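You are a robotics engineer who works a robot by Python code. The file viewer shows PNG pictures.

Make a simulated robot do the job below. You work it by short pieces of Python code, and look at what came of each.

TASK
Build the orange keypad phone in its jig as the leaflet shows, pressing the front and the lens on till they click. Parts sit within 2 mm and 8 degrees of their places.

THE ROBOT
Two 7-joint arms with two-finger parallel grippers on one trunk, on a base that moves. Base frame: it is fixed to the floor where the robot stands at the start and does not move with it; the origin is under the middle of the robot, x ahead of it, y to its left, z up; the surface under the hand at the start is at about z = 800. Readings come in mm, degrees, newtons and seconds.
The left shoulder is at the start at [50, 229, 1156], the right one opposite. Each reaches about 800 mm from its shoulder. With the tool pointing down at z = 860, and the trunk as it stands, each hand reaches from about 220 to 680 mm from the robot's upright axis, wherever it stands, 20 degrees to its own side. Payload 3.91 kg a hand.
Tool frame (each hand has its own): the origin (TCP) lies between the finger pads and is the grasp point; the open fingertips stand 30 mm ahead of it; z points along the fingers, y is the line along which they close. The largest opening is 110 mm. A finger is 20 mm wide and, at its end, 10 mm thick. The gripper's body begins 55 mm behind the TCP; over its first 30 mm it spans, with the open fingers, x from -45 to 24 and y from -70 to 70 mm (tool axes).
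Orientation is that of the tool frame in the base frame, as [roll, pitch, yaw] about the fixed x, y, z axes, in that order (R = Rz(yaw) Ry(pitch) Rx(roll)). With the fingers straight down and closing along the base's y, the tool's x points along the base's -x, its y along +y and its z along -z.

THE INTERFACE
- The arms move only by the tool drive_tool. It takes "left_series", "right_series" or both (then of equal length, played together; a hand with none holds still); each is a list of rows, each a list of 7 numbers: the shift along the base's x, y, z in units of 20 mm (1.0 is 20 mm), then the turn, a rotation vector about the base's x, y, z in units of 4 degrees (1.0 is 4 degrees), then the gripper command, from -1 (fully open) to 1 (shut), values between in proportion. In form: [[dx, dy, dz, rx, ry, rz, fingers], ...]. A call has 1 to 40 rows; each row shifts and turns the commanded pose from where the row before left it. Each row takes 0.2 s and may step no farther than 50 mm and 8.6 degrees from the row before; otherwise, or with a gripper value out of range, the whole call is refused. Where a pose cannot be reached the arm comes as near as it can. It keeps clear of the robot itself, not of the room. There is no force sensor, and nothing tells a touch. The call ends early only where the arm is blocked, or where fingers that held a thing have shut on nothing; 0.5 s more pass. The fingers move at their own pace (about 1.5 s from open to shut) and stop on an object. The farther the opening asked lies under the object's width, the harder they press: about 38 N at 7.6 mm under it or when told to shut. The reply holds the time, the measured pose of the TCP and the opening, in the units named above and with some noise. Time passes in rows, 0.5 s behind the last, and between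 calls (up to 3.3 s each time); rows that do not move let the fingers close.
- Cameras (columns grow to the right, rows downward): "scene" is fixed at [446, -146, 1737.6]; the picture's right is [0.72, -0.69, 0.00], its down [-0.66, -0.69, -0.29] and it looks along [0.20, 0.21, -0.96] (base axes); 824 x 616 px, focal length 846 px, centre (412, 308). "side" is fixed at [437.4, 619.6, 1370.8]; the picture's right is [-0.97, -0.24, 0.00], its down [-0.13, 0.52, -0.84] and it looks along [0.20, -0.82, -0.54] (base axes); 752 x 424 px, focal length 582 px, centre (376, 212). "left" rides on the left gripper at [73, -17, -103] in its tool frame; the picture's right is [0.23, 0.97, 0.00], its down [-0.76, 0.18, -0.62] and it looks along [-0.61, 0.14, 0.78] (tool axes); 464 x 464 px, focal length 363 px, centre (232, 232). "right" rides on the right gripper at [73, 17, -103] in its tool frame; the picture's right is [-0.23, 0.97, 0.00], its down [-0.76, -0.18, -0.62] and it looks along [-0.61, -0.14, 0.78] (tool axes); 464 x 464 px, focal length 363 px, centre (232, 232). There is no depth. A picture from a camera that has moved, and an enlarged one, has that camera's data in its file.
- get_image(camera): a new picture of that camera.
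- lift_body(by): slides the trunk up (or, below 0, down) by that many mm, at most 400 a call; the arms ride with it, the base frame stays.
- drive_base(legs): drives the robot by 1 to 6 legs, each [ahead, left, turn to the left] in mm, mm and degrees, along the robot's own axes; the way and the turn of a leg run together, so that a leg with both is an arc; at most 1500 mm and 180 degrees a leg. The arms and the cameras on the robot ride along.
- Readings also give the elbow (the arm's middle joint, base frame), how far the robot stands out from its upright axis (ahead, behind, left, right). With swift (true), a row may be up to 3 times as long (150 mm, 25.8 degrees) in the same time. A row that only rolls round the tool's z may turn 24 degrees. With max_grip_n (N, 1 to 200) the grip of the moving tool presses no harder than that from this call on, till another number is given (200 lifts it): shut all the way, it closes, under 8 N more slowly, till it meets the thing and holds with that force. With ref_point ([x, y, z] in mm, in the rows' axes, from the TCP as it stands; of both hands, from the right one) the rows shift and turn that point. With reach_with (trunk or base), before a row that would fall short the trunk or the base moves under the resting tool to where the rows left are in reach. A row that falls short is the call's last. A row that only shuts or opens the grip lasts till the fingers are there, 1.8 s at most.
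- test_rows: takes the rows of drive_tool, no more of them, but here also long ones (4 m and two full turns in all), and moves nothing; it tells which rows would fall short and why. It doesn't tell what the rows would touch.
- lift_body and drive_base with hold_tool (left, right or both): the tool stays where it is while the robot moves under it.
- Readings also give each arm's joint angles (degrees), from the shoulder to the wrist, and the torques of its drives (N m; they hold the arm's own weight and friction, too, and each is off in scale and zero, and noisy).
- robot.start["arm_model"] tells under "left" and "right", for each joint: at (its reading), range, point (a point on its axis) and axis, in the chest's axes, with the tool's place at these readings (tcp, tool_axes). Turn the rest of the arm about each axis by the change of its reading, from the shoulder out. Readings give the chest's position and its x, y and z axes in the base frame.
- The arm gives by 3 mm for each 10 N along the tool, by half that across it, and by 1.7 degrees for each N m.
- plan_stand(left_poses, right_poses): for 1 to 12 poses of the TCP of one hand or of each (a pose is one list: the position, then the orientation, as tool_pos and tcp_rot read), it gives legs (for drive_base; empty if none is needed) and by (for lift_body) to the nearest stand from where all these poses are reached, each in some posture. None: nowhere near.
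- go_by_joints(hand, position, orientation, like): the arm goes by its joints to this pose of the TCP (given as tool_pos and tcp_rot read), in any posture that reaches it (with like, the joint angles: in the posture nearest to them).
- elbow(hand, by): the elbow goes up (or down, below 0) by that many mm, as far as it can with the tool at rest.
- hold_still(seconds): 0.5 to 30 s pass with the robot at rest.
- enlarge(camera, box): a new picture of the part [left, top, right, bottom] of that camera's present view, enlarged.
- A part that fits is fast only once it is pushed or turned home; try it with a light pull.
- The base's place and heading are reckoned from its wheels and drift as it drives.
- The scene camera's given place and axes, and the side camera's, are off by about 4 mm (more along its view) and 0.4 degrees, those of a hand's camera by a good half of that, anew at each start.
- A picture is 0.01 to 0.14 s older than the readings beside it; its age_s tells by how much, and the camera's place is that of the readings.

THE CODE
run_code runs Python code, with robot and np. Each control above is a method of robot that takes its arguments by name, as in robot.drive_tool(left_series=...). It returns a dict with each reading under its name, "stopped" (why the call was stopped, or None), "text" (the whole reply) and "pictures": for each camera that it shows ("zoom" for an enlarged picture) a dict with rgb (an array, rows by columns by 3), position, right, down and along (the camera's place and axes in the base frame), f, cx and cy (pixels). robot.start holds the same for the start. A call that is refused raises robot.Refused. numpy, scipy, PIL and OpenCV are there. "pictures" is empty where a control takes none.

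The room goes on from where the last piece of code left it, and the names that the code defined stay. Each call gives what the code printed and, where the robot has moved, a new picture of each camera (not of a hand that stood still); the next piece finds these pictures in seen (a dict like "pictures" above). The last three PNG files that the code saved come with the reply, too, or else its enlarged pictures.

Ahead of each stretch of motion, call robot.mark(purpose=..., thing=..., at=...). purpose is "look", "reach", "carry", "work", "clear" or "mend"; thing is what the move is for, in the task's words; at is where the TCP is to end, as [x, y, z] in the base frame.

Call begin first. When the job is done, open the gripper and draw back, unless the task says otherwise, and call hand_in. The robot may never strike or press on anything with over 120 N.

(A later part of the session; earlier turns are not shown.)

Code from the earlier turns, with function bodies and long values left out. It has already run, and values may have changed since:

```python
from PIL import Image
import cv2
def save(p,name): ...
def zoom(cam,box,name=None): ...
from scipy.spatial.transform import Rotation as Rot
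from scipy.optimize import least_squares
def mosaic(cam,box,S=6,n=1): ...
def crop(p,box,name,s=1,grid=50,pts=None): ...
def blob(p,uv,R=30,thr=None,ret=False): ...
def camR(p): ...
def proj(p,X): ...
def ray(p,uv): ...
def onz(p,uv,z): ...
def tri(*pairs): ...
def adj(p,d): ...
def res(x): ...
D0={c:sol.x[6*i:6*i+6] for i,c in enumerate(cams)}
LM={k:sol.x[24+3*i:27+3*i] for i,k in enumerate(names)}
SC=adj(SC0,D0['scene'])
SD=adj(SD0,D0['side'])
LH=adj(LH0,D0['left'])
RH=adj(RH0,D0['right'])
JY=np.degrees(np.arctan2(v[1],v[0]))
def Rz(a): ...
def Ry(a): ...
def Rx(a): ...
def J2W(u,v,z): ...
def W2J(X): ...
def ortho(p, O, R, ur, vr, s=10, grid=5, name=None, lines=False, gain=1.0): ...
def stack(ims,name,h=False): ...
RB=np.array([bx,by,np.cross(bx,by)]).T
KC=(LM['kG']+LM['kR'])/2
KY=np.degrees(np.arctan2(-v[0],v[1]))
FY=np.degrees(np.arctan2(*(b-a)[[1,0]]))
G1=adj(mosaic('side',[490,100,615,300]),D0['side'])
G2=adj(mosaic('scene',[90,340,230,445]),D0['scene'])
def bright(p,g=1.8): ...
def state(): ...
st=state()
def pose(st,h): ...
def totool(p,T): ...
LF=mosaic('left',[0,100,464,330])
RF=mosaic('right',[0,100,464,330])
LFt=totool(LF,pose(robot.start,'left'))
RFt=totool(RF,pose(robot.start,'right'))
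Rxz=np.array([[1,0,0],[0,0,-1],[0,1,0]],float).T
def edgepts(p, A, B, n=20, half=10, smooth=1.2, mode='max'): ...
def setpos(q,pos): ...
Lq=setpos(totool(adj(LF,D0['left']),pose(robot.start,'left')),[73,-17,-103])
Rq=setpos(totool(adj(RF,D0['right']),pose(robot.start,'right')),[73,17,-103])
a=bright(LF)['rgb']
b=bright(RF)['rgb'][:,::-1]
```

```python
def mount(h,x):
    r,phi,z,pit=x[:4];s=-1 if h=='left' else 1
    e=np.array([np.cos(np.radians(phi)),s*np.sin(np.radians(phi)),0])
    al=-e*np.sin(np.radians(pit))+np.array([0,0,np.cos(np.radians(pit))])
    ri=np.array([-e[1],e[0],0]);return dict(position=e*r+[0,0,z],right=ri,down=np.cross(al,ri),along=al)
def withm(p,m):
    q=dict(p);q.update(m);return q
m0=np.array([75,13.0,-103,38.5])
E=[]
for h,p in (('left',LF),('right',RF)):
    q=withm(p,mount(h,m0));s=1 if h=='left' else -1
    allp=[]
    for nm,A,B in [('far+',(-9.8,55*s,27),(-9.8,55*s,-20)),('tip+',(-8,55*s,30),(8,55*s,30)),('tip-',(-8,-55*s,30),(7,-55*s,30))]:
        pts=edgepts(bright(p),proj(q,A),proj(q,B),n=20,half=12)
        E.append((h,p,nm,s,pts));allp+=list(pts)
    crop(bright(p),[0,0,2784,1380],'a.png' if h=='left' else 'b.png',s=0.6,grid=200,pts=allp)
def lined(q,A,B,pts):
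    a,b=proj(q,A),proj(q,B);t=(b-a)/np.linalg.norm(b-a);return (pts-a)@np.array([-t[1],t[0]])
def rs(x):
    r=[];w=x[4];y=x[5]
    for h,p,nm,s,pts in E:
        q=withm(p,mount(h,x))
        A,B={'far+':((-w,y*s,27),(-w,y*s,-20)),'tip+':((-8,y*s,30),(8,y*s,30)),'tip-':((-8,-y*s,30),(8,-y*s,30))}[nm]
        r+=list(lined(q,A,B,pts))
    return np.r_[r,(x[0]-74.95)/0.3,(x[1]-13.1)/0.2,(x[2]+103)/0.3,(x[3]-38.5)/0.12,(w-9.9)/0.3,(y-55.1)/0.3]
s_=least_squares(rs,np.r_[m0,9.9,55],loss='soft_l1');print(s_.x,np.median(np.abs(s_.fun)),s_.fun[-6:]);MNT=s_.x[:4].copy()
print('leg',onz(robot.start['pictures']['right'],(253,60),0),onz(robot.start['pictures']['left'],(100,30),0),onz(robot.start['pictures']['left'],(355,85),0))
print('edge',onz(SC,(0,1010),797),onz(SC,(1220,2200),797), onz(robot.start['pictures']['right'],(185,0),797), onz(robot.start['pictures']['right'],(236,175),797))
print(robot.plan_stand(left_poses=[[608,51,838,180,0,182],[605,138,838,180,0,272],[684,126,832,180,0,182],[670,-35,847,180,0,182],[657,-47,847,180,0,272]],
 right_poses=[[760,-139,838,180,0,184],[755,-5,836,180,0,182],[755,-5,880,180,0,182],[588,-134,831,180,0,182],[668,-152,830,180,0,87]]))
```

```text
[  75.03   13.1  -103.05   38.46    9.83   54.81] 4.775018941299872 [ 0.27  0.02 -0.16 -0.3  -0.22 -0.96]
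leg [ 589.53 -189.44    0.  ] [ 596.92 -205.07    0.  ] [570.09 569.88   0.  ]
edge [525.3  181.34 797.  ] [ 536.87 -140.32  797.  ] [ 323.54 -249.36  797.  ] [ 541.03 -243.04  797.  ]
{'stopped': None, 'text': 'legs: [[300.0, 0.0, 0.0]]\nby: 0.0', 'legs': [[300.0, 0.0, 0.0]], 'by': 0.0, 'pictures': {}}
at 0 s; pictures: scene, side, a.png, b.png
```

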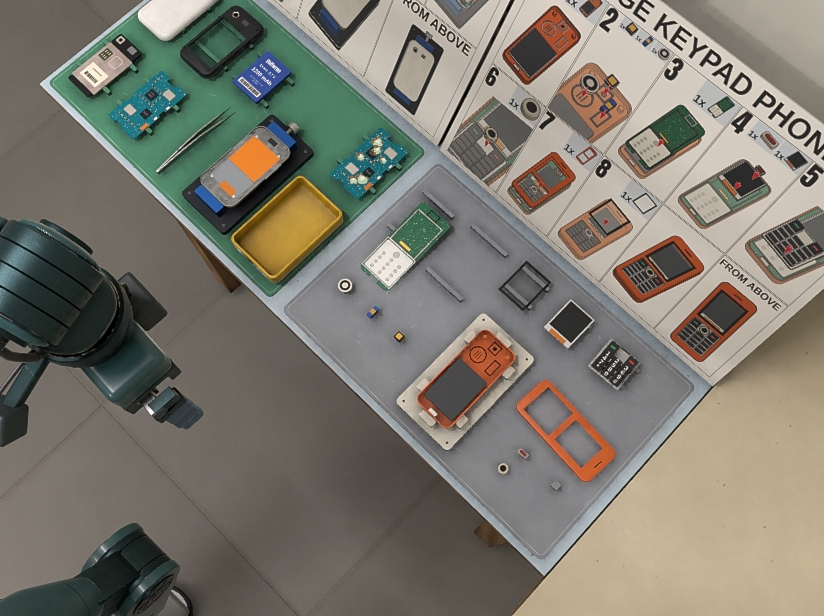

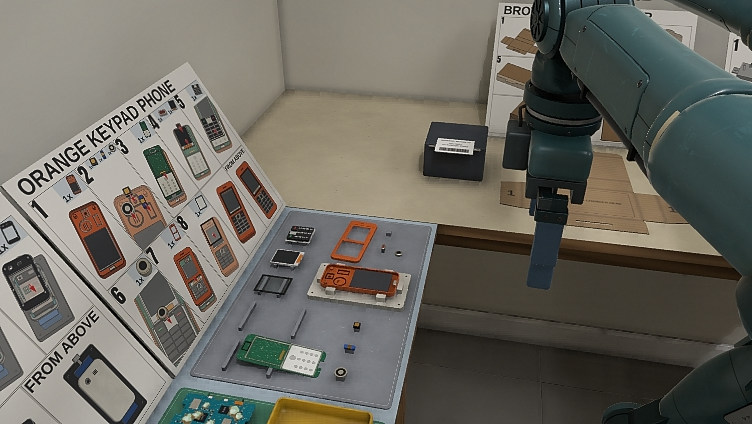

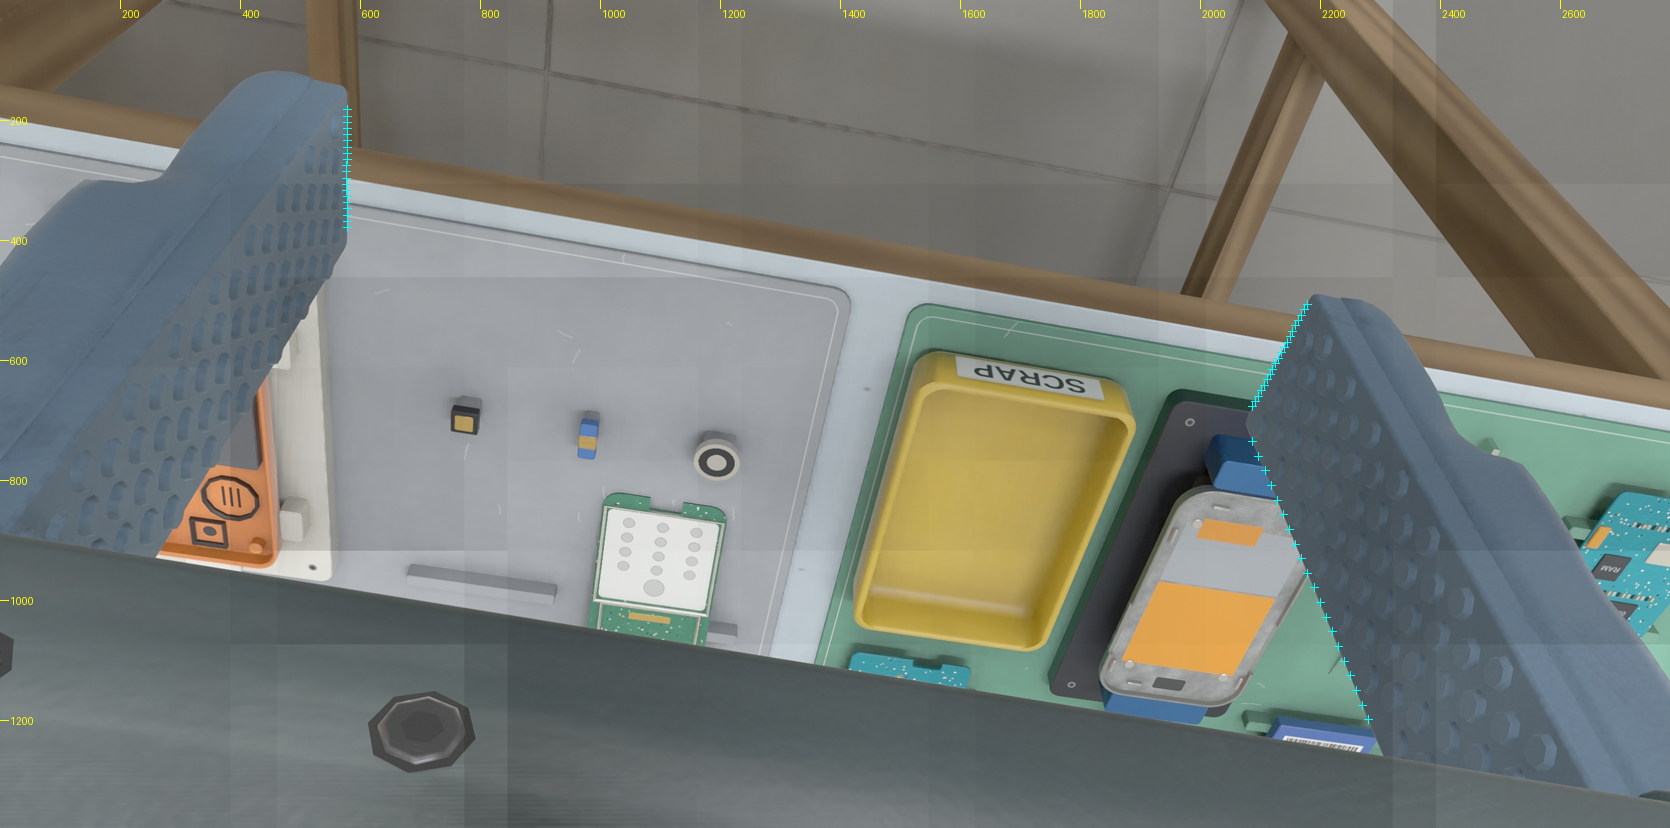

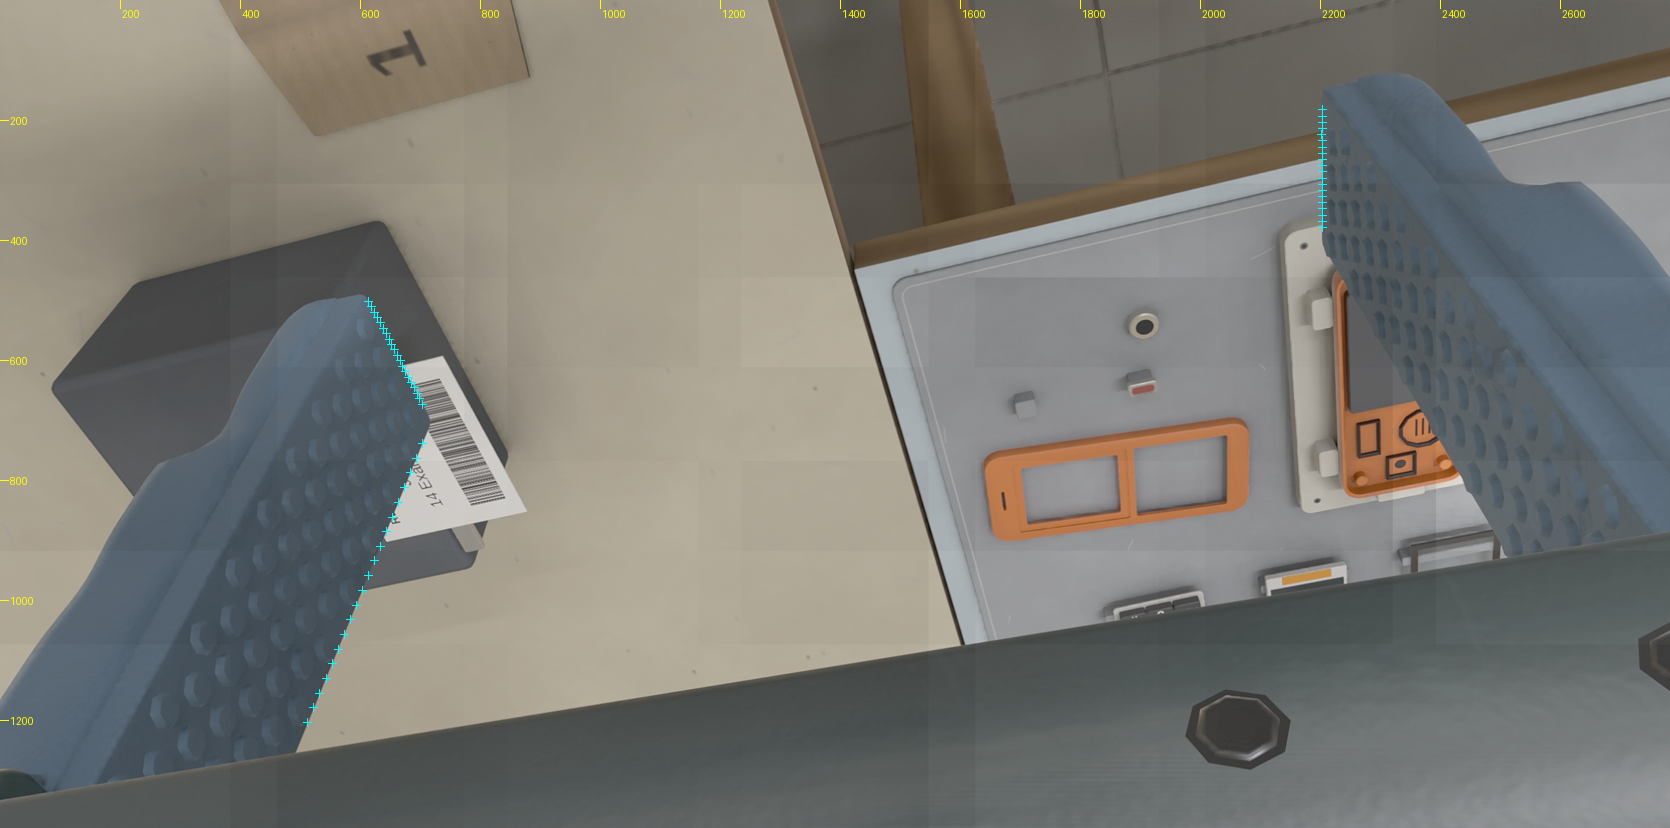

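```python
print(s_.status,s_.nfev);print(s_.fun[:120].reshape(6,20).round(1))
print({k:v for k,v in LF.items() if k!='rgb'});print({k:v for k,v in RF.items() if k!='rgb'})
AM=robot.start['arm_model']
def fk(h,q):
    m=AM[h];R=np.eye(3);t=np.zeros(3);el=None
    for i in range(7):
        a=np.array(m['axis'][i]);a=a/np.linalg.norm(a);p=np.array(m['point'][i])
        if i==3: el=R@p+t
        Ri=Rot.from_rotvec(a*np.radians(q[i]-m['at'][i])).as_matrix()
        t=t+R@(p-Ri@p);R=R@Ri
    return R@np.array(m['tcp'])+t,R@np.array(AM[h]['tool_axes']).T,el
RD=np.diag([-1.,1,-1])
def ik(h,P,R,q0):
    lo,hi=np.array(AM[h]['range']).T
    def f(q):
        t,Rr,_=fk(h,q);return np.r_[t-P,Rot.from_matrix(Rr@R.T).as_rotvec()*300,(q-q0)*0.01]
    s=least_squares(f,np.clip(q0,lo+.1,hi-.1),bounds=(lo,hi));return s.x,np.linalg.norm(s.fun[:6])
for dx,dy in [(170,0),(200,0)]:
    ch=np.array([dx,dy,1156.])
    for h,L in [('left',[(608,51,838,2),(670,-35,847,2),(605,138,838,92),(657,-47,847,92),(684,126,832,2)]),('right',[(615,-138,838,2),(760,-139,838,4),(755,-5,836,2),(755,-5,880,2),(668,-152,830,-93)])]:
        q=np.array(AM[h]['at'])
        for x,y,z,a in L:
            q,e=ik(h,np.array([x,y,z])-ch,Rz(a)@RD,q);print(dx,h,(x,y,z,a),q.round(0),round(e,2),(fk(h,q)[2]+ch).round(0))
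```

```text
2 7
[[-3.9 -4.  -5.5 -5.6 -5.4 -5.2 -5.2 -5.3 -5.3 -5.6 -5.7 -5.7 -5.8 -5.8 -5.9 -5.9 -6.  -6.  -6.1 -6.4]
 [ 5.1  4.8  5.8  5.8  5.8  5.8  5.8  5.7  5.7  5.7  5.7  5.7  5.7  5.7  5.7  5.7  5.7  5.7  5.6  5.6]
 [-0.8 -0.8 -0.9 -0.7 -0.9 -1.  -1.  -1.  -1.3 -1.1 -1.1 -0.7 -0.7 -0.7 -0.3 -0.6 -0.9 -0.9 -0.9 -1. ]
 [-4.6 -4.8 -4.7 -4.7 -4.9 -5.1 -5.  -4.5 -4.4 -4.6 -5.1 -5.  -5.2 -5.2 -5.1 -5.3 -5.3 -5.2 -5.2 -5.4]
 [ 4.2  4.2  4.5  4.2  4.5  4.2  4.2  4.3  5.3  5.3  5.3  5.3  5.3  5.3  5.3  5.1  5.1  5.1  4.9  4.9]
 [-0.7 -0.7 -0.9 -0.8 -0.8 -0.8 -1.  -1.  -0.9 -0.9 -0.9 -0.6 -1.  -1.  -1.  -1.4 -0.9 -0.9 -0.6 -1. ]]
{'position': array([ 321.4,  116.6, 1170.8]), 'right': array([-0.23,  0.97,  0.  ]), 'down': array([0.76, 0.18, 0.62]), 'along': array([ 0.61,  0.14, -0.78]), 'f': 2178.6000000000004, 'cx': 1392.0, 'cy': 792.0, 'cam': 'left'}
{'position': array([ 288.6, -191.2, 1250.5]), 'right': array([0.23, 0.97, 0.  ]), 'down': array([ 0.76, -0.18,  0.62]), 'along': array([ 0.61, -0.14, -0.78]), 'f': 2178.6000000000004, 'cx': 1392.0, 'cy': 792.0, 'cam': 'right'}
170 left (608, 51, 838, 2) [  84.   21. -105.   94.  -97.   73. -103.] 0.0 [ 514.  322. 1118.]
170 left (670, -35, 847, 2) [  82.    2. -101.   65.  -92.   76. -113.] 0.0 [ 527.  219. 1110.]
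170 left (605, 138, 838, 92) [  79.   37.  -99.  102. -102.   76.  -21.] 0.0 [ 475.  399. 1103.]
170 left (657, -47, 847, 92) [ 78.   1. -96.  67. -98.  80. -21.] 0.0 [ 524.  217. 1092.]
170 left (684, 126, 832, 2) [  80.   27. -100.   80.  -96.   75. -123.] 0.0 [ 501.  350. 1104.]
170 right (615, -138, 838, 2) [  71.   36.  -89.   99. -107.   82. -118.] 0.0 [ 468. -397. 1073.]
170 right (760, -139, 838, 4) [  75.   17.  -86.   54. -101.   81. -147.] 0.0 [ 512. -301. 1078.]
170 right (755, -5, 836, 2) [  75.   -5.  -87.   35. -102.   81. -142.] 0.0 [ 517. -181. 1079.]
170 right (755, -5, 880, 2) [  79.   -3.  -85.   40. -101.   85. -139.] 0.0 [ 524. -195. 1099.]
170 right (668, -152, 830, -93) [  63.   32.  -76.   86. -112.   88.  -35.] 0.0 [ 467. -375. 1038.]
200 left (608, 51, 838, 2) [  83.   23. -106.  101. -100.   73.  -98.] 0.0 [ 541.  330. 1117.]
200 left (670, -35, 847, 2) [  82.    5. -102.   74.  -94.   76. -107.] 0.0 [ 557.  234. 1110.]
200 left (605, 138, 838, 92) [  77.   39.  -98.  109. -105.   78.  -16.] 0.0 [ 496.  410. 1097.]
200 left (657, -47, 847, 92) [  77.    4.  -95.   76. -101.   81.  -15.] 0.0 [ 553.  231. 1086.]
200 left (684, 126, 832, 2) [  80.   30. -100.   88.  -99.   75. -118.] 0.0 [ 524.  367. 1104.]
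200 right (615, -138, 838, 2) [  70.   39.  -89.  106. -108.   83. -113.] 0.0 [ 489. -408. 1070.]
200 right (760, -139, 838, 4) [  74.   23.  -86.   66. -103.   82. -140.] 0.0 [ 533. -330. 1075.]
200 right (755, -5, 836, 2) [  74.    2.  -87.   51. -104.   82. -132.] 0.0 [ 549. -219. 1072.]
200 right (755, -5, 880, 2) [  78.    3.  -85.   55. -102.   86. -130.] 0.0 [ 554. -228. 1093.]
200 right (668, -152, 830, -93) [  61.   35.  -75.   94. -113.   89.  -31.] 0.0 [ 485. -391. 1033.]
at 0 s; pictures: none, as the robot has not moved
```

```python
s_=least_squares(rs,np.r_[m0,9.9,55],method='lm');print(s_.x,np.median(np.abs(s_.fun)),s_.fun[-6:]);MNT=s_.x[:4].copy()
print(s_.fun[:120].reshape(6,20).round(1))
# tool pose from the fitted hand camera, and the finger as the fixed cameras see it
def toolfromcam(h,p):
    m=mount(h,MNT);R=camR(p)@camR(m).T;return p['position']-R@m['position'],R
for h,p in (('left',LH),('right',RH)):
    t,R=toolfromcam(h,p);print(h,t,Rot.from_matrix(R@RD.T).as_rotvec(degrees=True),robot.start[h+'_tool_pos'])
t,R=toolfromcam('left',LH)
stack([ortho(bright(g),t+R@np.array([0,y,0]),R@Rxz,(-18,18),(-40,14),s=14) for g,y in ((G1,62),(G2,-62))],'a.png',h=True)
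```

```text
[  74.99   13.08 -103.1    38.42    9.83   54.82] 4.913496861776586 [ 0.13 -0.12 -0.32 -0.65 -0.23 -0.92]
[[-3.8 -3.8 -5.4 -5.4 -5.2 -5.  -5.  -5.  -5.1 -5.4 -5.4 -5.4 -5.5 -5.5 -5.5 -5.6 -5.6 -5.6 -5.6 -5.9]
 [ 4.6  4.3  5.3  5.3  5.3  5.3  5.3  5.3  5.3  5.3  5.3  5.3  5.3  5.3  5.3  5.3  5.3  5.3  5.3  5.3]
 [-0.8 -0.9 -0.9 -0.7 -1.  -1.  -1.  -1.1 -1.3 -1.1 -1.1 -0.7 -0.7 -0.7 -0.3 -0.6 -0.8 -0.9 -0.9 -0.9]
 [-4.7 -4.9 -4.9 -4.8 -5.1 -5.3 -5.2 -4.7 -4.7 -4.9 -5.4 -5.3 -5.5 -5.5 -5.5 -5.7 -5.7 -5.6 -5.6 -5.8]
 [ 4.7  4.7  4.9  4.7  4.9  4.7  4.7  4.7  5.7  5.7  5.7  5.7  5.7  5.7  5.7  5.4  5.4  5.4  5.2  5.2]
 [-0.7 -0.6 -0.8 -0.8 -0.8 -0.8 -1.  -0.9 -0.9 -0.9 -0.9 -0.6 -1.  -1.  -1.  -1.4 -0.9 -0.9 -0.6 -1.1]]
left [ 394.44  131.94 1067.93] [-0.11 -0.02  0.12] [394.7, 131.3, 1068.5]
right [ 360.4  -208.71 1147.71] [-0.04 -0.12  0.03] [359.9, -207.7, 1146.6]
at 0 s; pictures: a.png
```

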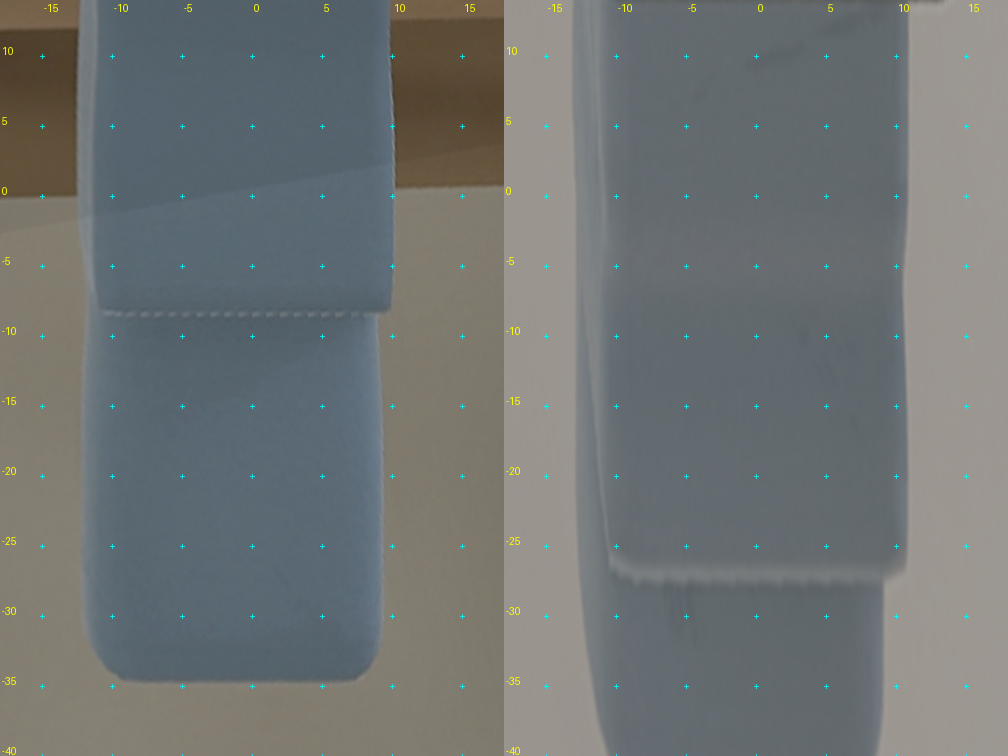

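```python
robot.mark(purpose='reach',thing='phone parts on the mat',at=[595,131,1068])
r=robot.drive_base(legs=[[200,0,0]]);print(r['text']);LAST=r
```

```text
t: 1.9
left_tool_pos: [587.1, 136.3, 1068.0]
left_tcp_rot: [180.0, -0.1, -179.6]
left_width: 109.8
left_joint angles: [107.7, 39.9, -91.4, 112.4, -73.7, 94.0, -107.0]
left_joint torques: [12.83, -0.65, 6.09, -1.07, 0.04, -0.03, -0.03]
left_elbow: [480.1, 415.0, 1231.7]
right_tool_pos: [555.2, -203.8, 1146.2]
right_tcp_rot: [-180.0, -0.1, -179.6]
right_width: 110.2
right_joint angles: [100.5, 50.3, -66.2, 115.2, -68.7, 115.2, -108.8]
right_joint torques: [10.65, -0.62, 5.82, -0.73, -0.11, 0.16, 0.1]
right_elbow: [453.7, -453.3, 1204.2]
trunk travel left (down, up): [-376.0, 127.0]
robot x, y, heading: [191.9, 1.5, 0.6]
stands out: [440.0, 295.0, 471.0, 524.0]
chest position: [191.7, 1.5, 1156.2]
chest axes: [[1.0, 0.0061, -0.0003], [-0.0061, 1.0, 0.0], [0.0003, 0.0, 1.0]]
at 2 s; pictures: scene, right, left, side
```

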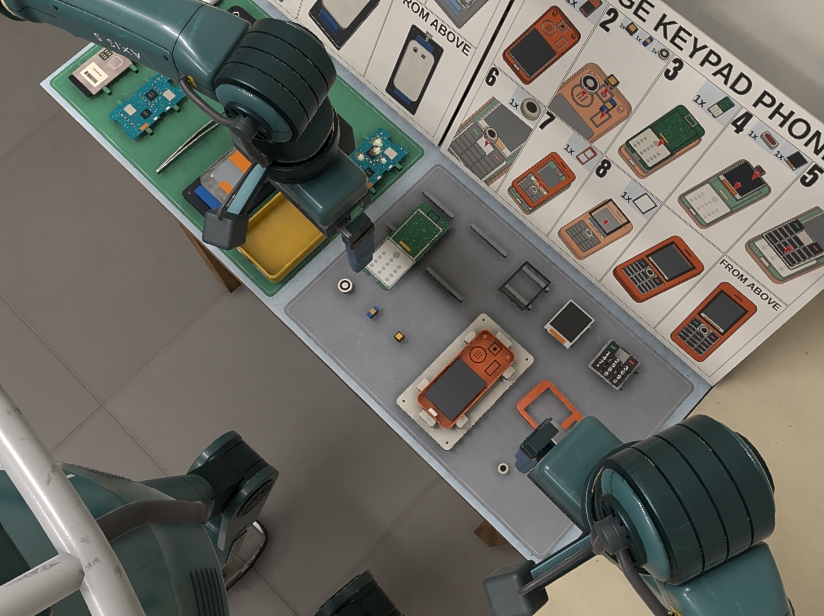

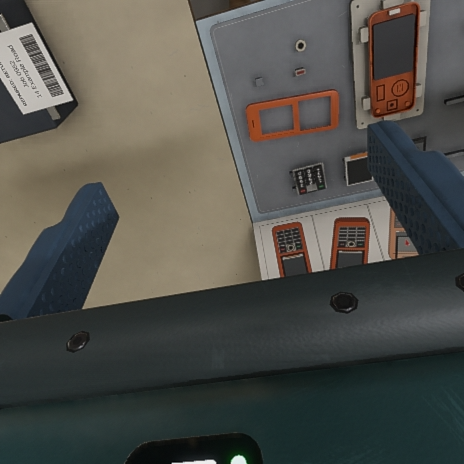

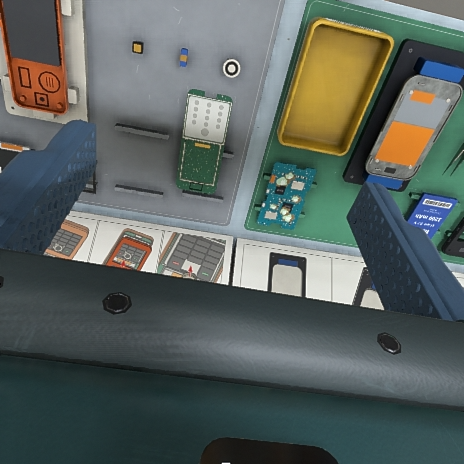

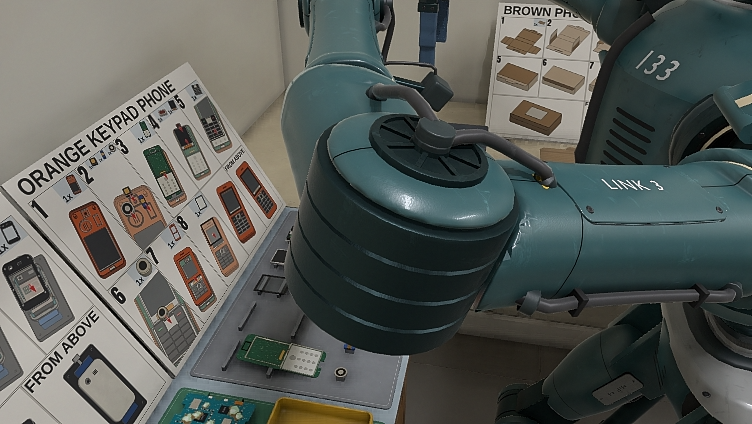

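```python
ZM=798.68
I3=np.eye(3)
im=ortho(SC,np.array([0,0,ZM]),I3,(525,810),(-240,195),s=3.5,grid=20,gain=1.3,name='a.png')
L1=mosaic('left',[0,0,464,300]);R1=mosaic('right',[180,0,464,280])
crop(L1,[0,0,1700,1400],'b.png',s=0.8,grid=100);crop(R1,[0,0,1700,1400],'c.png',s=0.8,grid=100)
```

```text
at 2 s; pictures: a.png, b.png, c.png
```

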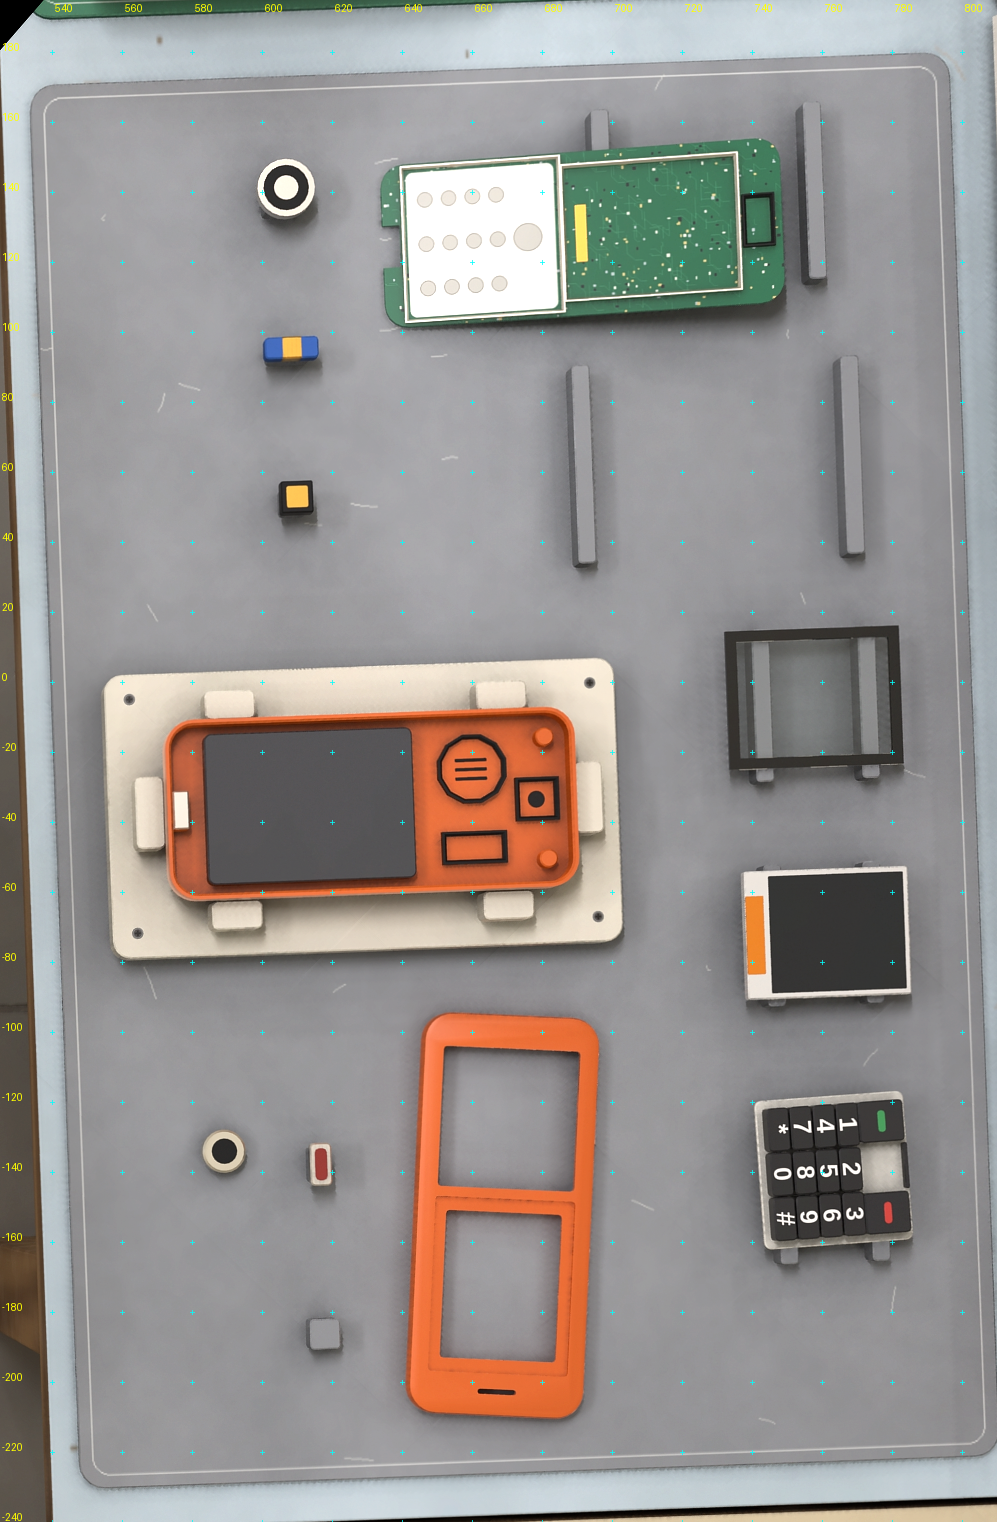

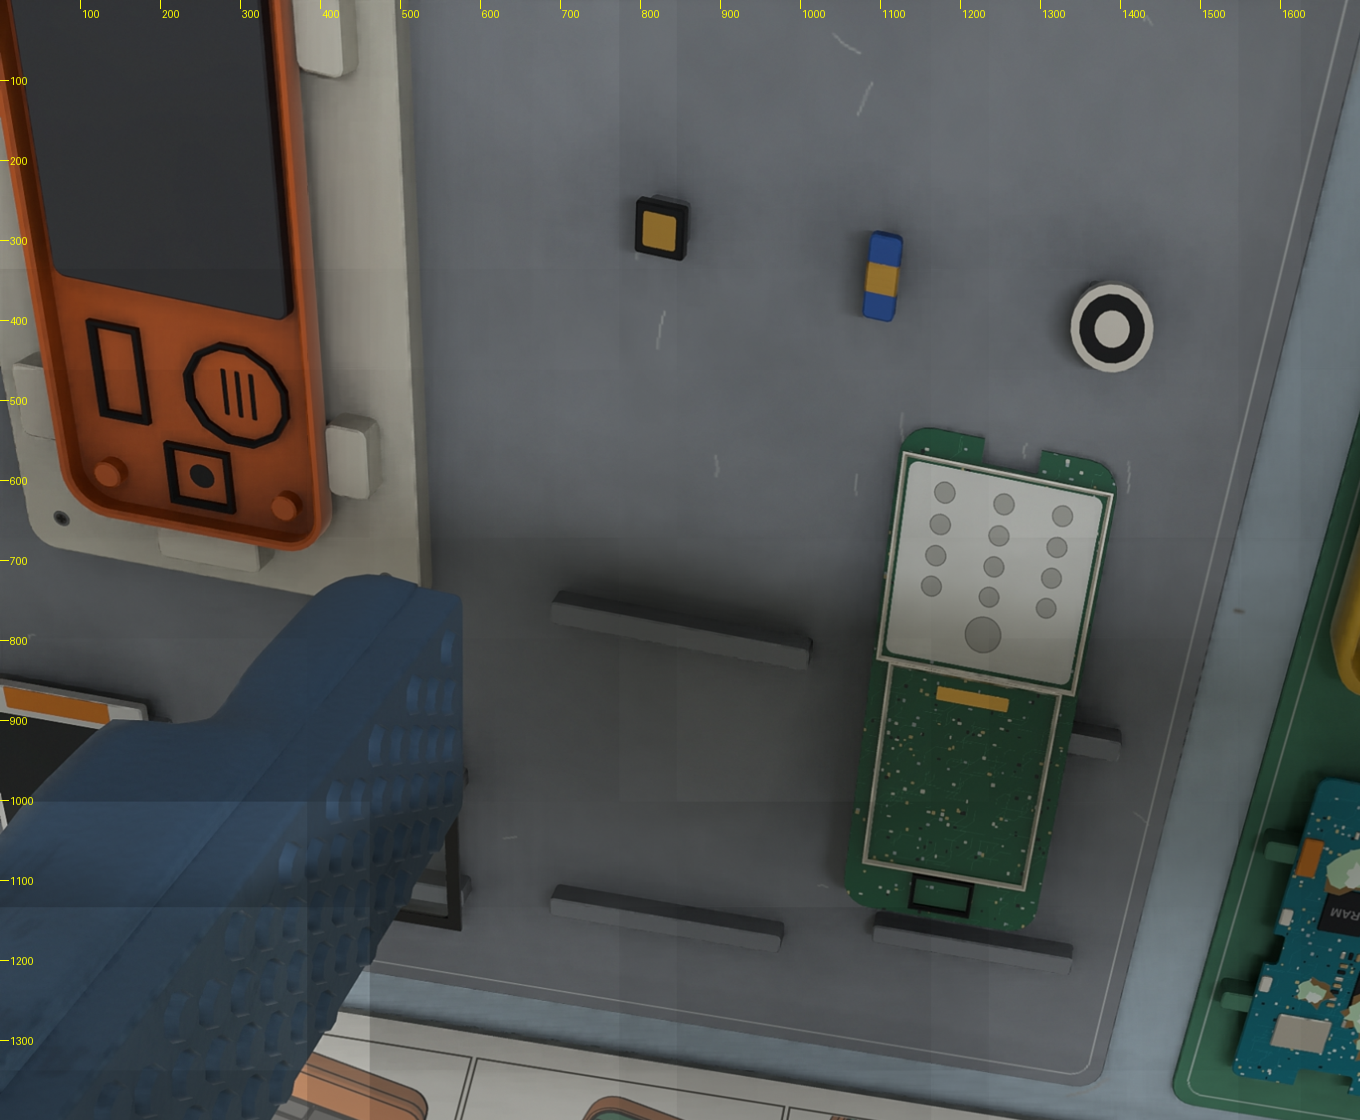

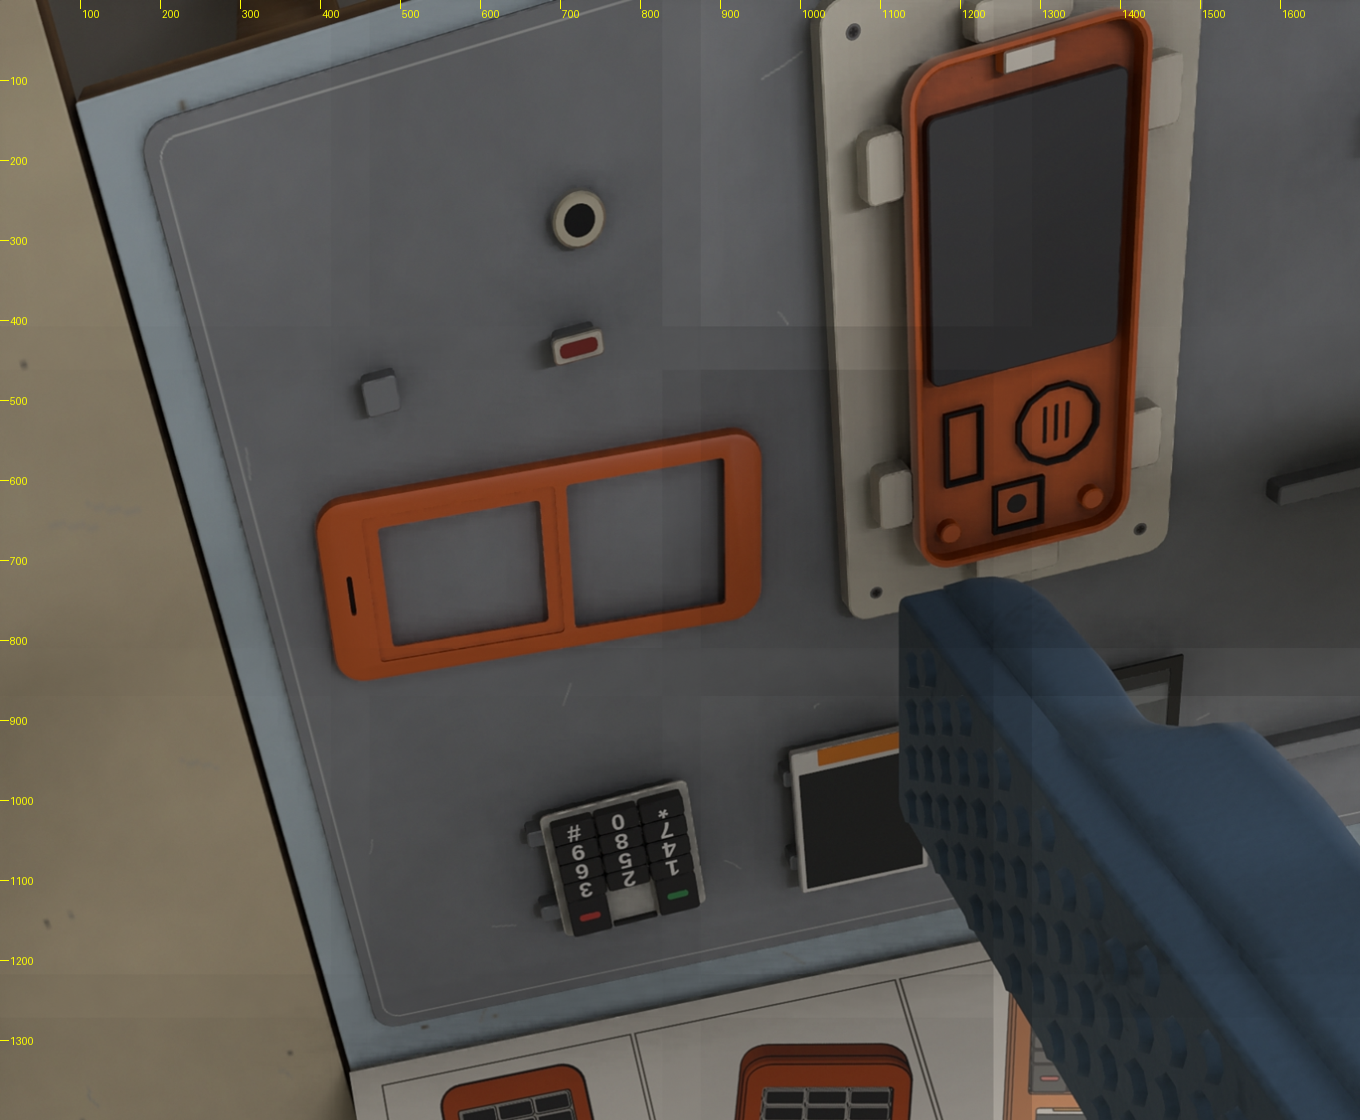

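```python
TM={}
SS=8
def gray(a): 
    g=a.astype(np.float32).mean(2);g=np.log(g+12);return cv2.GaussianBlur(g,(0,0),1.0)
def addlm(name,X,R,hu,hv,grp='fix',src=None,sig=0.08):
    src=SC if src is None else src
    TM[name]=dict(X=np.array(X,float),R=R,h=(hu,hv),grp=grp,sig=sig,t=gray(ortho(src,X,R,(-hu,hu),(-hv,hv),s=SS,grid=0)))
RJ=Rz(JY)
for k in ['sTL','sTR','sBL','sBR']: addlm(k,LM[k],RJ,3,3)
addlm('hole',LM['hole'],RJ,3.25,3.25,'hole');addlm('grill',J2W(29.05,9.05,813.7),RJ,5,4,'grill')
addlm('cam',LM['cam'],RJ,4,4,'cam');addlm('spk',LM['spk'],RJ,5.5,5.5,'spk');addlm('nav',LM['nav'],RJ,4,4,'nav');addlm('ear',LM['ear'],RJ,2.25,5,'ear')
for i,u in enumerate([-28.4,-21.7,-15.1,-8.45]):
    for j,v in enumerate([-12.65,0,12.65]): addlm('d%d%d'%(i,j),LM['dome']+RB@[u,v,0],RB,3.25,3.25,'board')
addlm('dome',LM['dome'],RB,5,5,'board')
for i,(u,v) in enumerate([(24,5),(26,-13),(42,-3),(42,10),(50,-12),(50,8),(36,-13),(64,-13),(64,15)]): addlm('b%d'%i,LM['dome']+RB@[u,v,-0.05],RB,4,4,'board')
RK=Rz(KY)
addlm('kG',LM['kG'],RK,3,4,'key');addlm('kR',LM['kR'],RK,3,4,'key')
for i,(u,v) in enumerate([(-13,12.6),(-13,0),(-13,-12.6),(-25.5,12.6),(-25.5,0),(-25.5,-12.6)]): addlm('k%d'%i,KC+RK@[u,v,0],RK,6,4,'key')
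addlm('slot',LM['slot'],Rz(FY),3,7,'front',sig=0.15)
for k,(a,b) in dict(TL=(-1,-1),TR=(-1,1),BL=(1,-1),BR=(1,1)).items(): addlm('disp'+k,LM['c_d'+k]+RJ@[a*1.5,b*1.5,0],RJ,2.5,2.5,'disp')
scr=[(363,505,5,2.5),(449,458,4,2.5),(438,356,4,2.5),(189,386,4.5,3),(162,402,3,4.5),(153,613,3,4),(103,217,2.5,2.5),(386,160,4.5,1.5),(46,349,3,2.5),(658,80,3,4),(803,598,2.5,3),(152,985,3,4.5),(345,995,3,3),(642,1204,4.5,3),(870,1057,3.5,3.5),(893,1298,2.5,5),(766,1420,4,2.5),(358,1459,5.5,2.5),(916,774,3,2.5),(52,103,4,4),(932,72,4,4),(97,1468,4,4),(978,1437,4,4),(707,968,2,2)]
for i,(a,b,hu,hv) in enumerate(scr): addlm('scr%d'%i,[525+a/3.5,195-b/3.5,ZM],I3,hu,hv,sig=0.15)
def match(p,L,sr):
    hu,hv=L['h']
    cs=proj(p,L['X']+np.array([[a*hu,b*hv,0] for a in(-1,1) for b in(-1,1)])@L['R'].T)
    H,W=p['rgb'].shape[:2]
    if cs.min()<0 or cs[:,0].max()>W or cs[:,1].max()>H: return None
    g=gray(ortho(p,L['X'],L['R'],(-hu-sr,hu+sr),(-hv-sr,hv+sr),s=SS,grid=0))
    c=cv2.matchTemplate(g,L['t'],cv2.TM_CCOEFF_NORMED)
    i,j=np.unravel_index(np.argmax(c),c.shape)
    if i in(0,c.shape[0]-1) or j in(0,c.shape[1]-1): return None
    di=0.5*(c[i-1,j]-c[i+1,j])/(c[i-1,j]-2*c[i,j]+c[i+1,j]-1e-9);dj=0.5*(c[i,j-1]-c[i,j+1])/(c[i,j-1]-2*c[i,j]+c[i,j+1]-1e-9)
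    d=np.array([(j+dj)/SS-sr,sr-(i+di)/SS,0])
    return d,c[i,j],proj(p,L['X']+L['R']@d)
OFFG=set()
def pnp(p,srs=(6,1.5,1),thr=0.7,sp=5,sa=0.5,verbose=True):
    p0=p;d=np.zeros(6)
    for sr in srs:
        M={k:match(p,L,sr) for k,L in TM.items() if L['grp'] not in OFFG and not (sr>3 and k[0]=='d' and k[1].isdigit())}
        M={k:m for k,m in M.items() if m and m[1]>thr}
        ks=list(M);X=np.array([TM[k]['X'] for k in ks]);uv=np.array([M[k][2] for k in ks]);sg=np.array([TM[k]['sig'] for k in ks])
        def f(d):
            q=adj(p0,d);z=(X-q['position'])@q['along']
            return np.r_[((proj(q,X)-uv)*(z/q['f']/sg)[:,None]).ravel(),d[:3]/sp,d[3:]/sa]
        s=least_squares(f,d,loss='soft_l1');s=least_squares(f,s.x,loss='cauchy',f_scale=1.5);d=s.x;p=adj(p0,d)
    e=np.linalg.norm(s.fun[:-6].reshape(-1,2),axis=1)*sg
    if verbose: print('pnp',d,' '.join('%s:%.2f'%(k,x) for k,x in zip(ks,e)))
    p['obs']={k:M[k][2] for k,x in zip(ks,e) if x<0.4}
    return p
def handcam(h,p,T):
    t,R=T;m=mount(h,MNT);q=dict(p);q['position']=t+R@m['position'];q['right'],q['down'],q['along']=(R@camR(m)).T;return q
def rv(R): return Rot.from_matrix(R).as_rotvec(degrees=True)
V1={}
for h,p in (('left',L1),('right',R1)):
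    T=pose(LAST,h);q=pnp(handcam(h,p,T),srs=(10,2,1));V1[h]=q
    t,R=toolfromcam(h,q);print(h,t,rv(R@RD.T),'W-read',t-T[0],rv(R@T[1].T))
    print(totool(p,T)['position'])
```

```text
pnp [ 1.8  -1.02 -0.12 -0.12 -0.07  0.07] sTR:0.01 hole:0.00 grill:0.01 cam:0.03 spk:0.05 d00:0.02 d01:0.02 d02:0.01 d10:0.01 d11:0.01 d12:0.01 d20:0.01 d21:0.02 d22:0.01 d30:0.03 d31:0.04 d32:0.04 dome:0.06 b0:0.00 b1:0.04 b2:0.01 b3:0.03 b4:0.00 b5:0.02 b6:0.01 b7:0.03 b8:0.04 scr0:0.09 scr1:0.04 scr2:0.03 scr3:0.03 scr4:0.05 scr6:0.13 scr7:0.08 scr9:0.01 scr10:0.06 scr20:0.03 scr23:0.06
left [ 588.99  135.16 1067.93] [-0.12  0.03  0.47] W-read [ 1.89 -1.14 -0.07] [-0.12 -0.07  0.07]
[  73.6   -16.99 -103.77]
pnp [ 1.4  -1.88  1.12 -0.02 -0.2  -0.  ] sTL:0.02 sTR:0.02 sBR:0.04 hole:0.01 grill:0.01 nav:0.01 ear:0.03 kG:0.05 kR:0.02 k0:0.01 k1:0.02 k2:0.01 k3:0.03 k4:0.02 k5:0.02 slot:0.05 dispTL:0.03 dispTR:0.03 dispBR:0.05 scr10:0.11 scr11:0.01 scr13:0.02 scr14:0.03 scr15:0.04 scr16:0.05 scr17:0.09 scr21:0.02 scr22:0.05 scr23:0.01
right [ 556.96 -205.71 1147.58] [-0.02 -0.1   0.4 ] W-read [ 1.76 -1.91  1.38] [-0.02 -0.2  -0.  ]
[  73.06   16.71 -102.97]
at 2 s; pictures: none, as the robot has not moved
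```

```python
SCL=mosaic('scene',[440,0,824,390]);SDL=mosaic('side',[0,60,285,400])
scl=adj(SCL,D0['scene']);sdl=adj(SDL,D0['side'])
A=np.array([846.08,-183.05,847.93]);B=np.array([910.28,78.85,968.63])
ey=RJ[:,1];up=(B-A)-ey*((B-A)@ey);up/=np.linalg.norm(up);print(np.degrees(np.arcsin(up[2])))
RL=np.array([-ey,up,np.cross(-ey,up)]).T
ur,vr=(-380,60),(-60,260)
a=ortho(scl,A,RL,ur,vr,s=3,grid=0);b=ortho(sdl,A,RL,ur,vr,s=3,grid=0)
sift=cv2.SIFT_create(6000)
ka,da=sift.detectAndCompute(cv2.cvtColor(a,cv2.COLOR_RGB2GRAY),None);kb,db=sift.detectAndCompute(cv2.cvtColor(b,cv2.COLOR_RGB2GRAY),None)
ms=[m for m,n in cv2.BFMatcher().knnMatch(da,db,k=2) if m.distance<0.7*n.distance and np.linalg.norm(np.subtract(ka[m.queryIdx].pt,kb[m.trainIdx].pt))<40]
def o2w(pt): return A+RL@[ur[0]+(pt[0]+.5)/3,vr[1]-(pt[1]+.5)/3,0]
XX=[tri((scl,proj(scl,o2w(ka[m.queryIdx].pt))),(sdl,proj(sdl,o2w(kb[m.trainIdx].pt)))) for m in ms]
XL=np.array([x for x,e in XX if e<0.5]);print(len(ms),len(XL),np.median([e for x,e in XX]))
for it in range(4):
    c=XL.mean(0);n=np.linalg.svd(XL-c)[2][2];d=(XL-c)@n;XL=XL[np.abs(d)<2.5*d.std()]
n*=np.sign(n[2]);print(c,n.tolist(),d.std(),len(XL));LEAF=(c,n)
ex=-ey-n*(-ey@n);ex/=np.linalg.norm(ex);RL=np.array([ex,np.cross(n,ex),n]).T
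A=A-n*((A-c)@n)
a=ortho(scl,A,RL,ur,vr,s=3,grid=0);g=cv2.cvtColor(a,cv2.COLOR_RGB2GRAY)
mask=cv2.erode((g>0).astype(np.uint8),np.ones((41,41)));hull=cv2.convexHull(np.array([[((x-A)@RL[:,0]-ur[0])*3,(vr[1]-(x-A)@RL[:,1])*3] for x in XL]).astype(np.int32));m2=np.zeros_like(mask);cv2.fillConvexPoly(m2,hull,1)
cs=cv2.goodFeaturesToTrack(g,110,0.03,45,mask=mask*m2,blockSize=15)[:,0]
for i,pt in enumerate(cs): addlm('L%d'%i,o2w(pt),RL,5,5,'leaf')
stack([a],'a.png');print(len(cs))
```

```text
58.60338674614848
973 952 0.0200329128293788
[891.44 -21.67 934.97] [-0.8658023270750365, -0.03163221865585498, 0.4993853553863584] 0.04646950732046954 861
110
at 2 s; pictures: a.png
```

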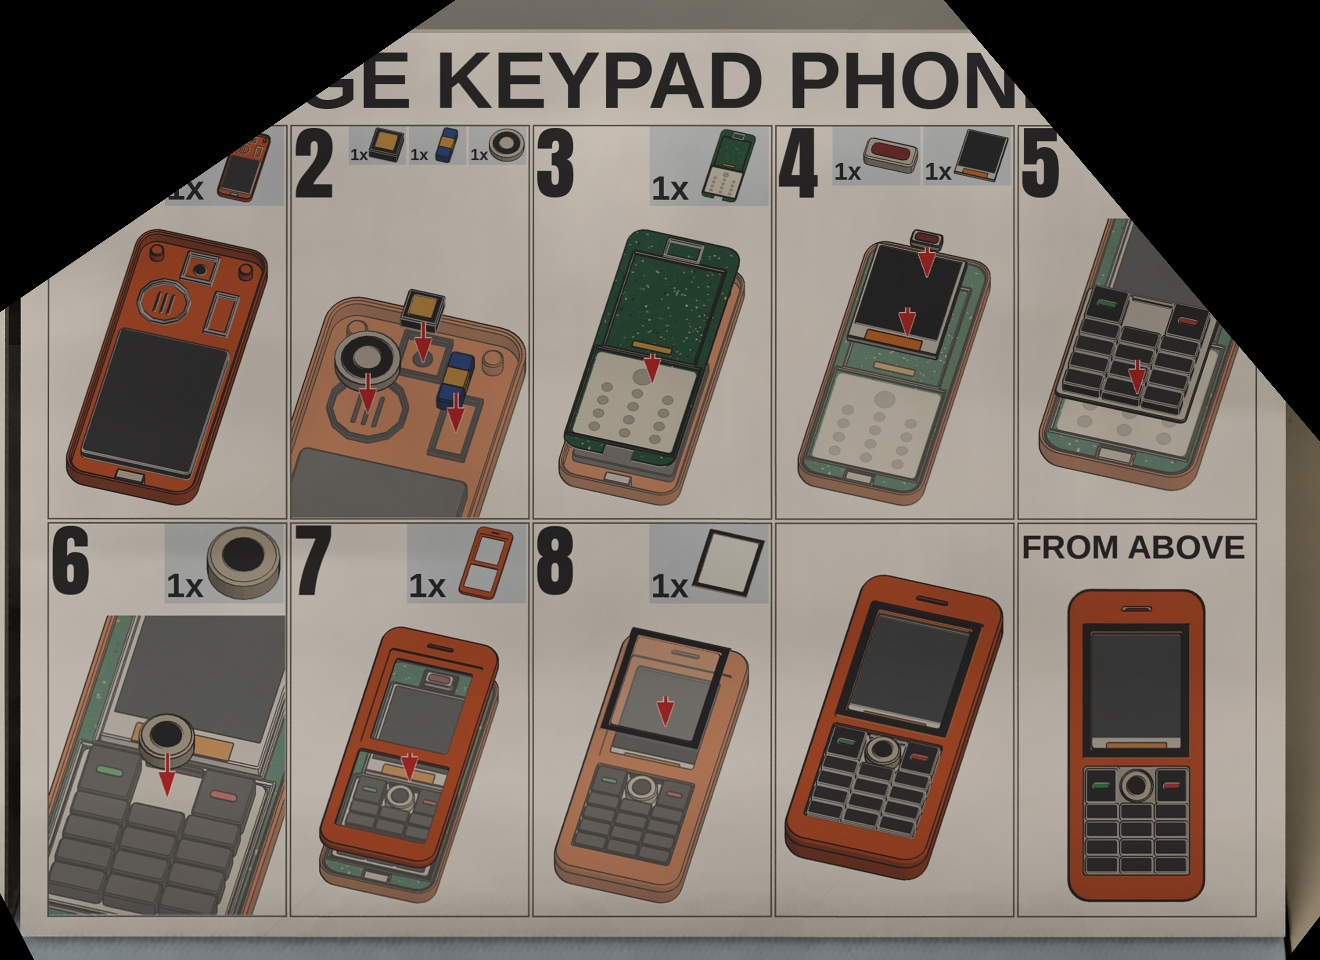

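```python
views=[('scene',SC),('scene',scl),('side',SD),('side',sdl),('L0',LH),('R0',RH),('L1',V1['left']),('R1',V1['right'])]
cn=['scene','side','L0','R0','L1','R1'];OB=[]
for c,p in views:
    for k,L in TM.items():
        if c=='scene' and ((L['grp']=='leaf')!=(p is scl)): continue
        if c=='side' and ((L['grp']=='leaf')!=(p is sdl)): continue
        m=match(p,L,1.0)
        if m and m[1]>0.85 and np.linalg.norm(m[0])<0.35: OB.append((cn.index(c),p,k,m[2]))
from collections import Counter
cnt=Counter(o[2] for o in OB);ks=[k for k in cnt if cnt[k]>=2];OB=[o for o in OB if cnt[o[2]]>=2];print(len(ks),len(OB))
ci=np.array([o[0] for o in OB]);ki=np.array([ks.index(o[2]) for o in OB]);nuv=np.array([(o[3]-[o[1]['cx'],o[1]['cy']])/o[1]['f'] for o in OB]);ff=np.array([o[1]['f'] for o in OB])
base=[SC,SD,LH,RH,V1['left'],V1['right']];Pc=np.array([p['position'] for p in base]);Rc=np.array([camR(p) for p in base]);Xk=np.array([TM[k]['X'] for k in ks])
def rb(x):
    d=x[:36].reshape(6,6);X=Xk+x[36:].reshape(-1,3)
    R=Rot.from_rotvec(np.radians(d[:,3:])).as_matrix()@Rc
    q=np.einsum('ni,nij->nj',X[ki]-(Pc+d[:,:3])[ci],R[ci])
    return np.r_[((q[:,:2]/q[:,2:]-nuv)*ff[:,None]/0.2).ravel(),x[36:]/2.0]
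sb=least_squares(rb,np.zeros(36+3*len(ks)),loss='soft_l1',max_nfev=15);DB=sb.x[:36].reshape(6,6);print(DB.round(3).tolist(),np.std(sb.fun[:2*len(OB)])*0.2,np.abs(sb.x[36:]).max())
print(np.sqrt(np.diag(np.linalg.inv(sb.jac.T@sb.jac)))[:36].reshape(6,6))
t,R=toolfromcam('left',adj(LH,DB[2]));g=bright(adj(G1,DB[1]))
stack([ortho(g,t+R@np.array([0,-55,0]),R@Rxz,(-18,8),(-36,-10),s=24,grid=2),ortho(g,t+R@np.array([0,65,0]),R@Rxz,(-16,16),(-36,-10),s=24,grid=2)],'a.png',h=True)
```

```text
109 342
[[-0.068, 0.549, 0.054, -0.031, -0.002, -0.01], [0.424, 0.23, -0.092, -0.02, 0.028, -0.014], [0.286, 0.383, 0.156, -0.047, 0.037, -0.015], [0.032, -0.064, 0.078, 0.004, 0.004, 0.007], [0.164, 0.055, 0.07, -0.007, 0.024, -0.008], [-0.106, 0.064, 0.036, -0.003, -0.007, -0.01]] 0.07092054283996228 0.8099827330291958
[[1.7  1.64 1.26 0.1  0.1  0.07]
 [1.36 1.28 1.23 0.09 0.1  0.07]
 [0.86 0.9  0.89 0.1  0.11 0.07]
 [0.99 1.07 1.13 0.1  0.11 0.07]
 [0.73 0.72 0.62 0.09 0.1  0.07]
 [0.87 0.89 0.83 0.1  0.11 0.07]]
at 2 s; pictures: a.png
```

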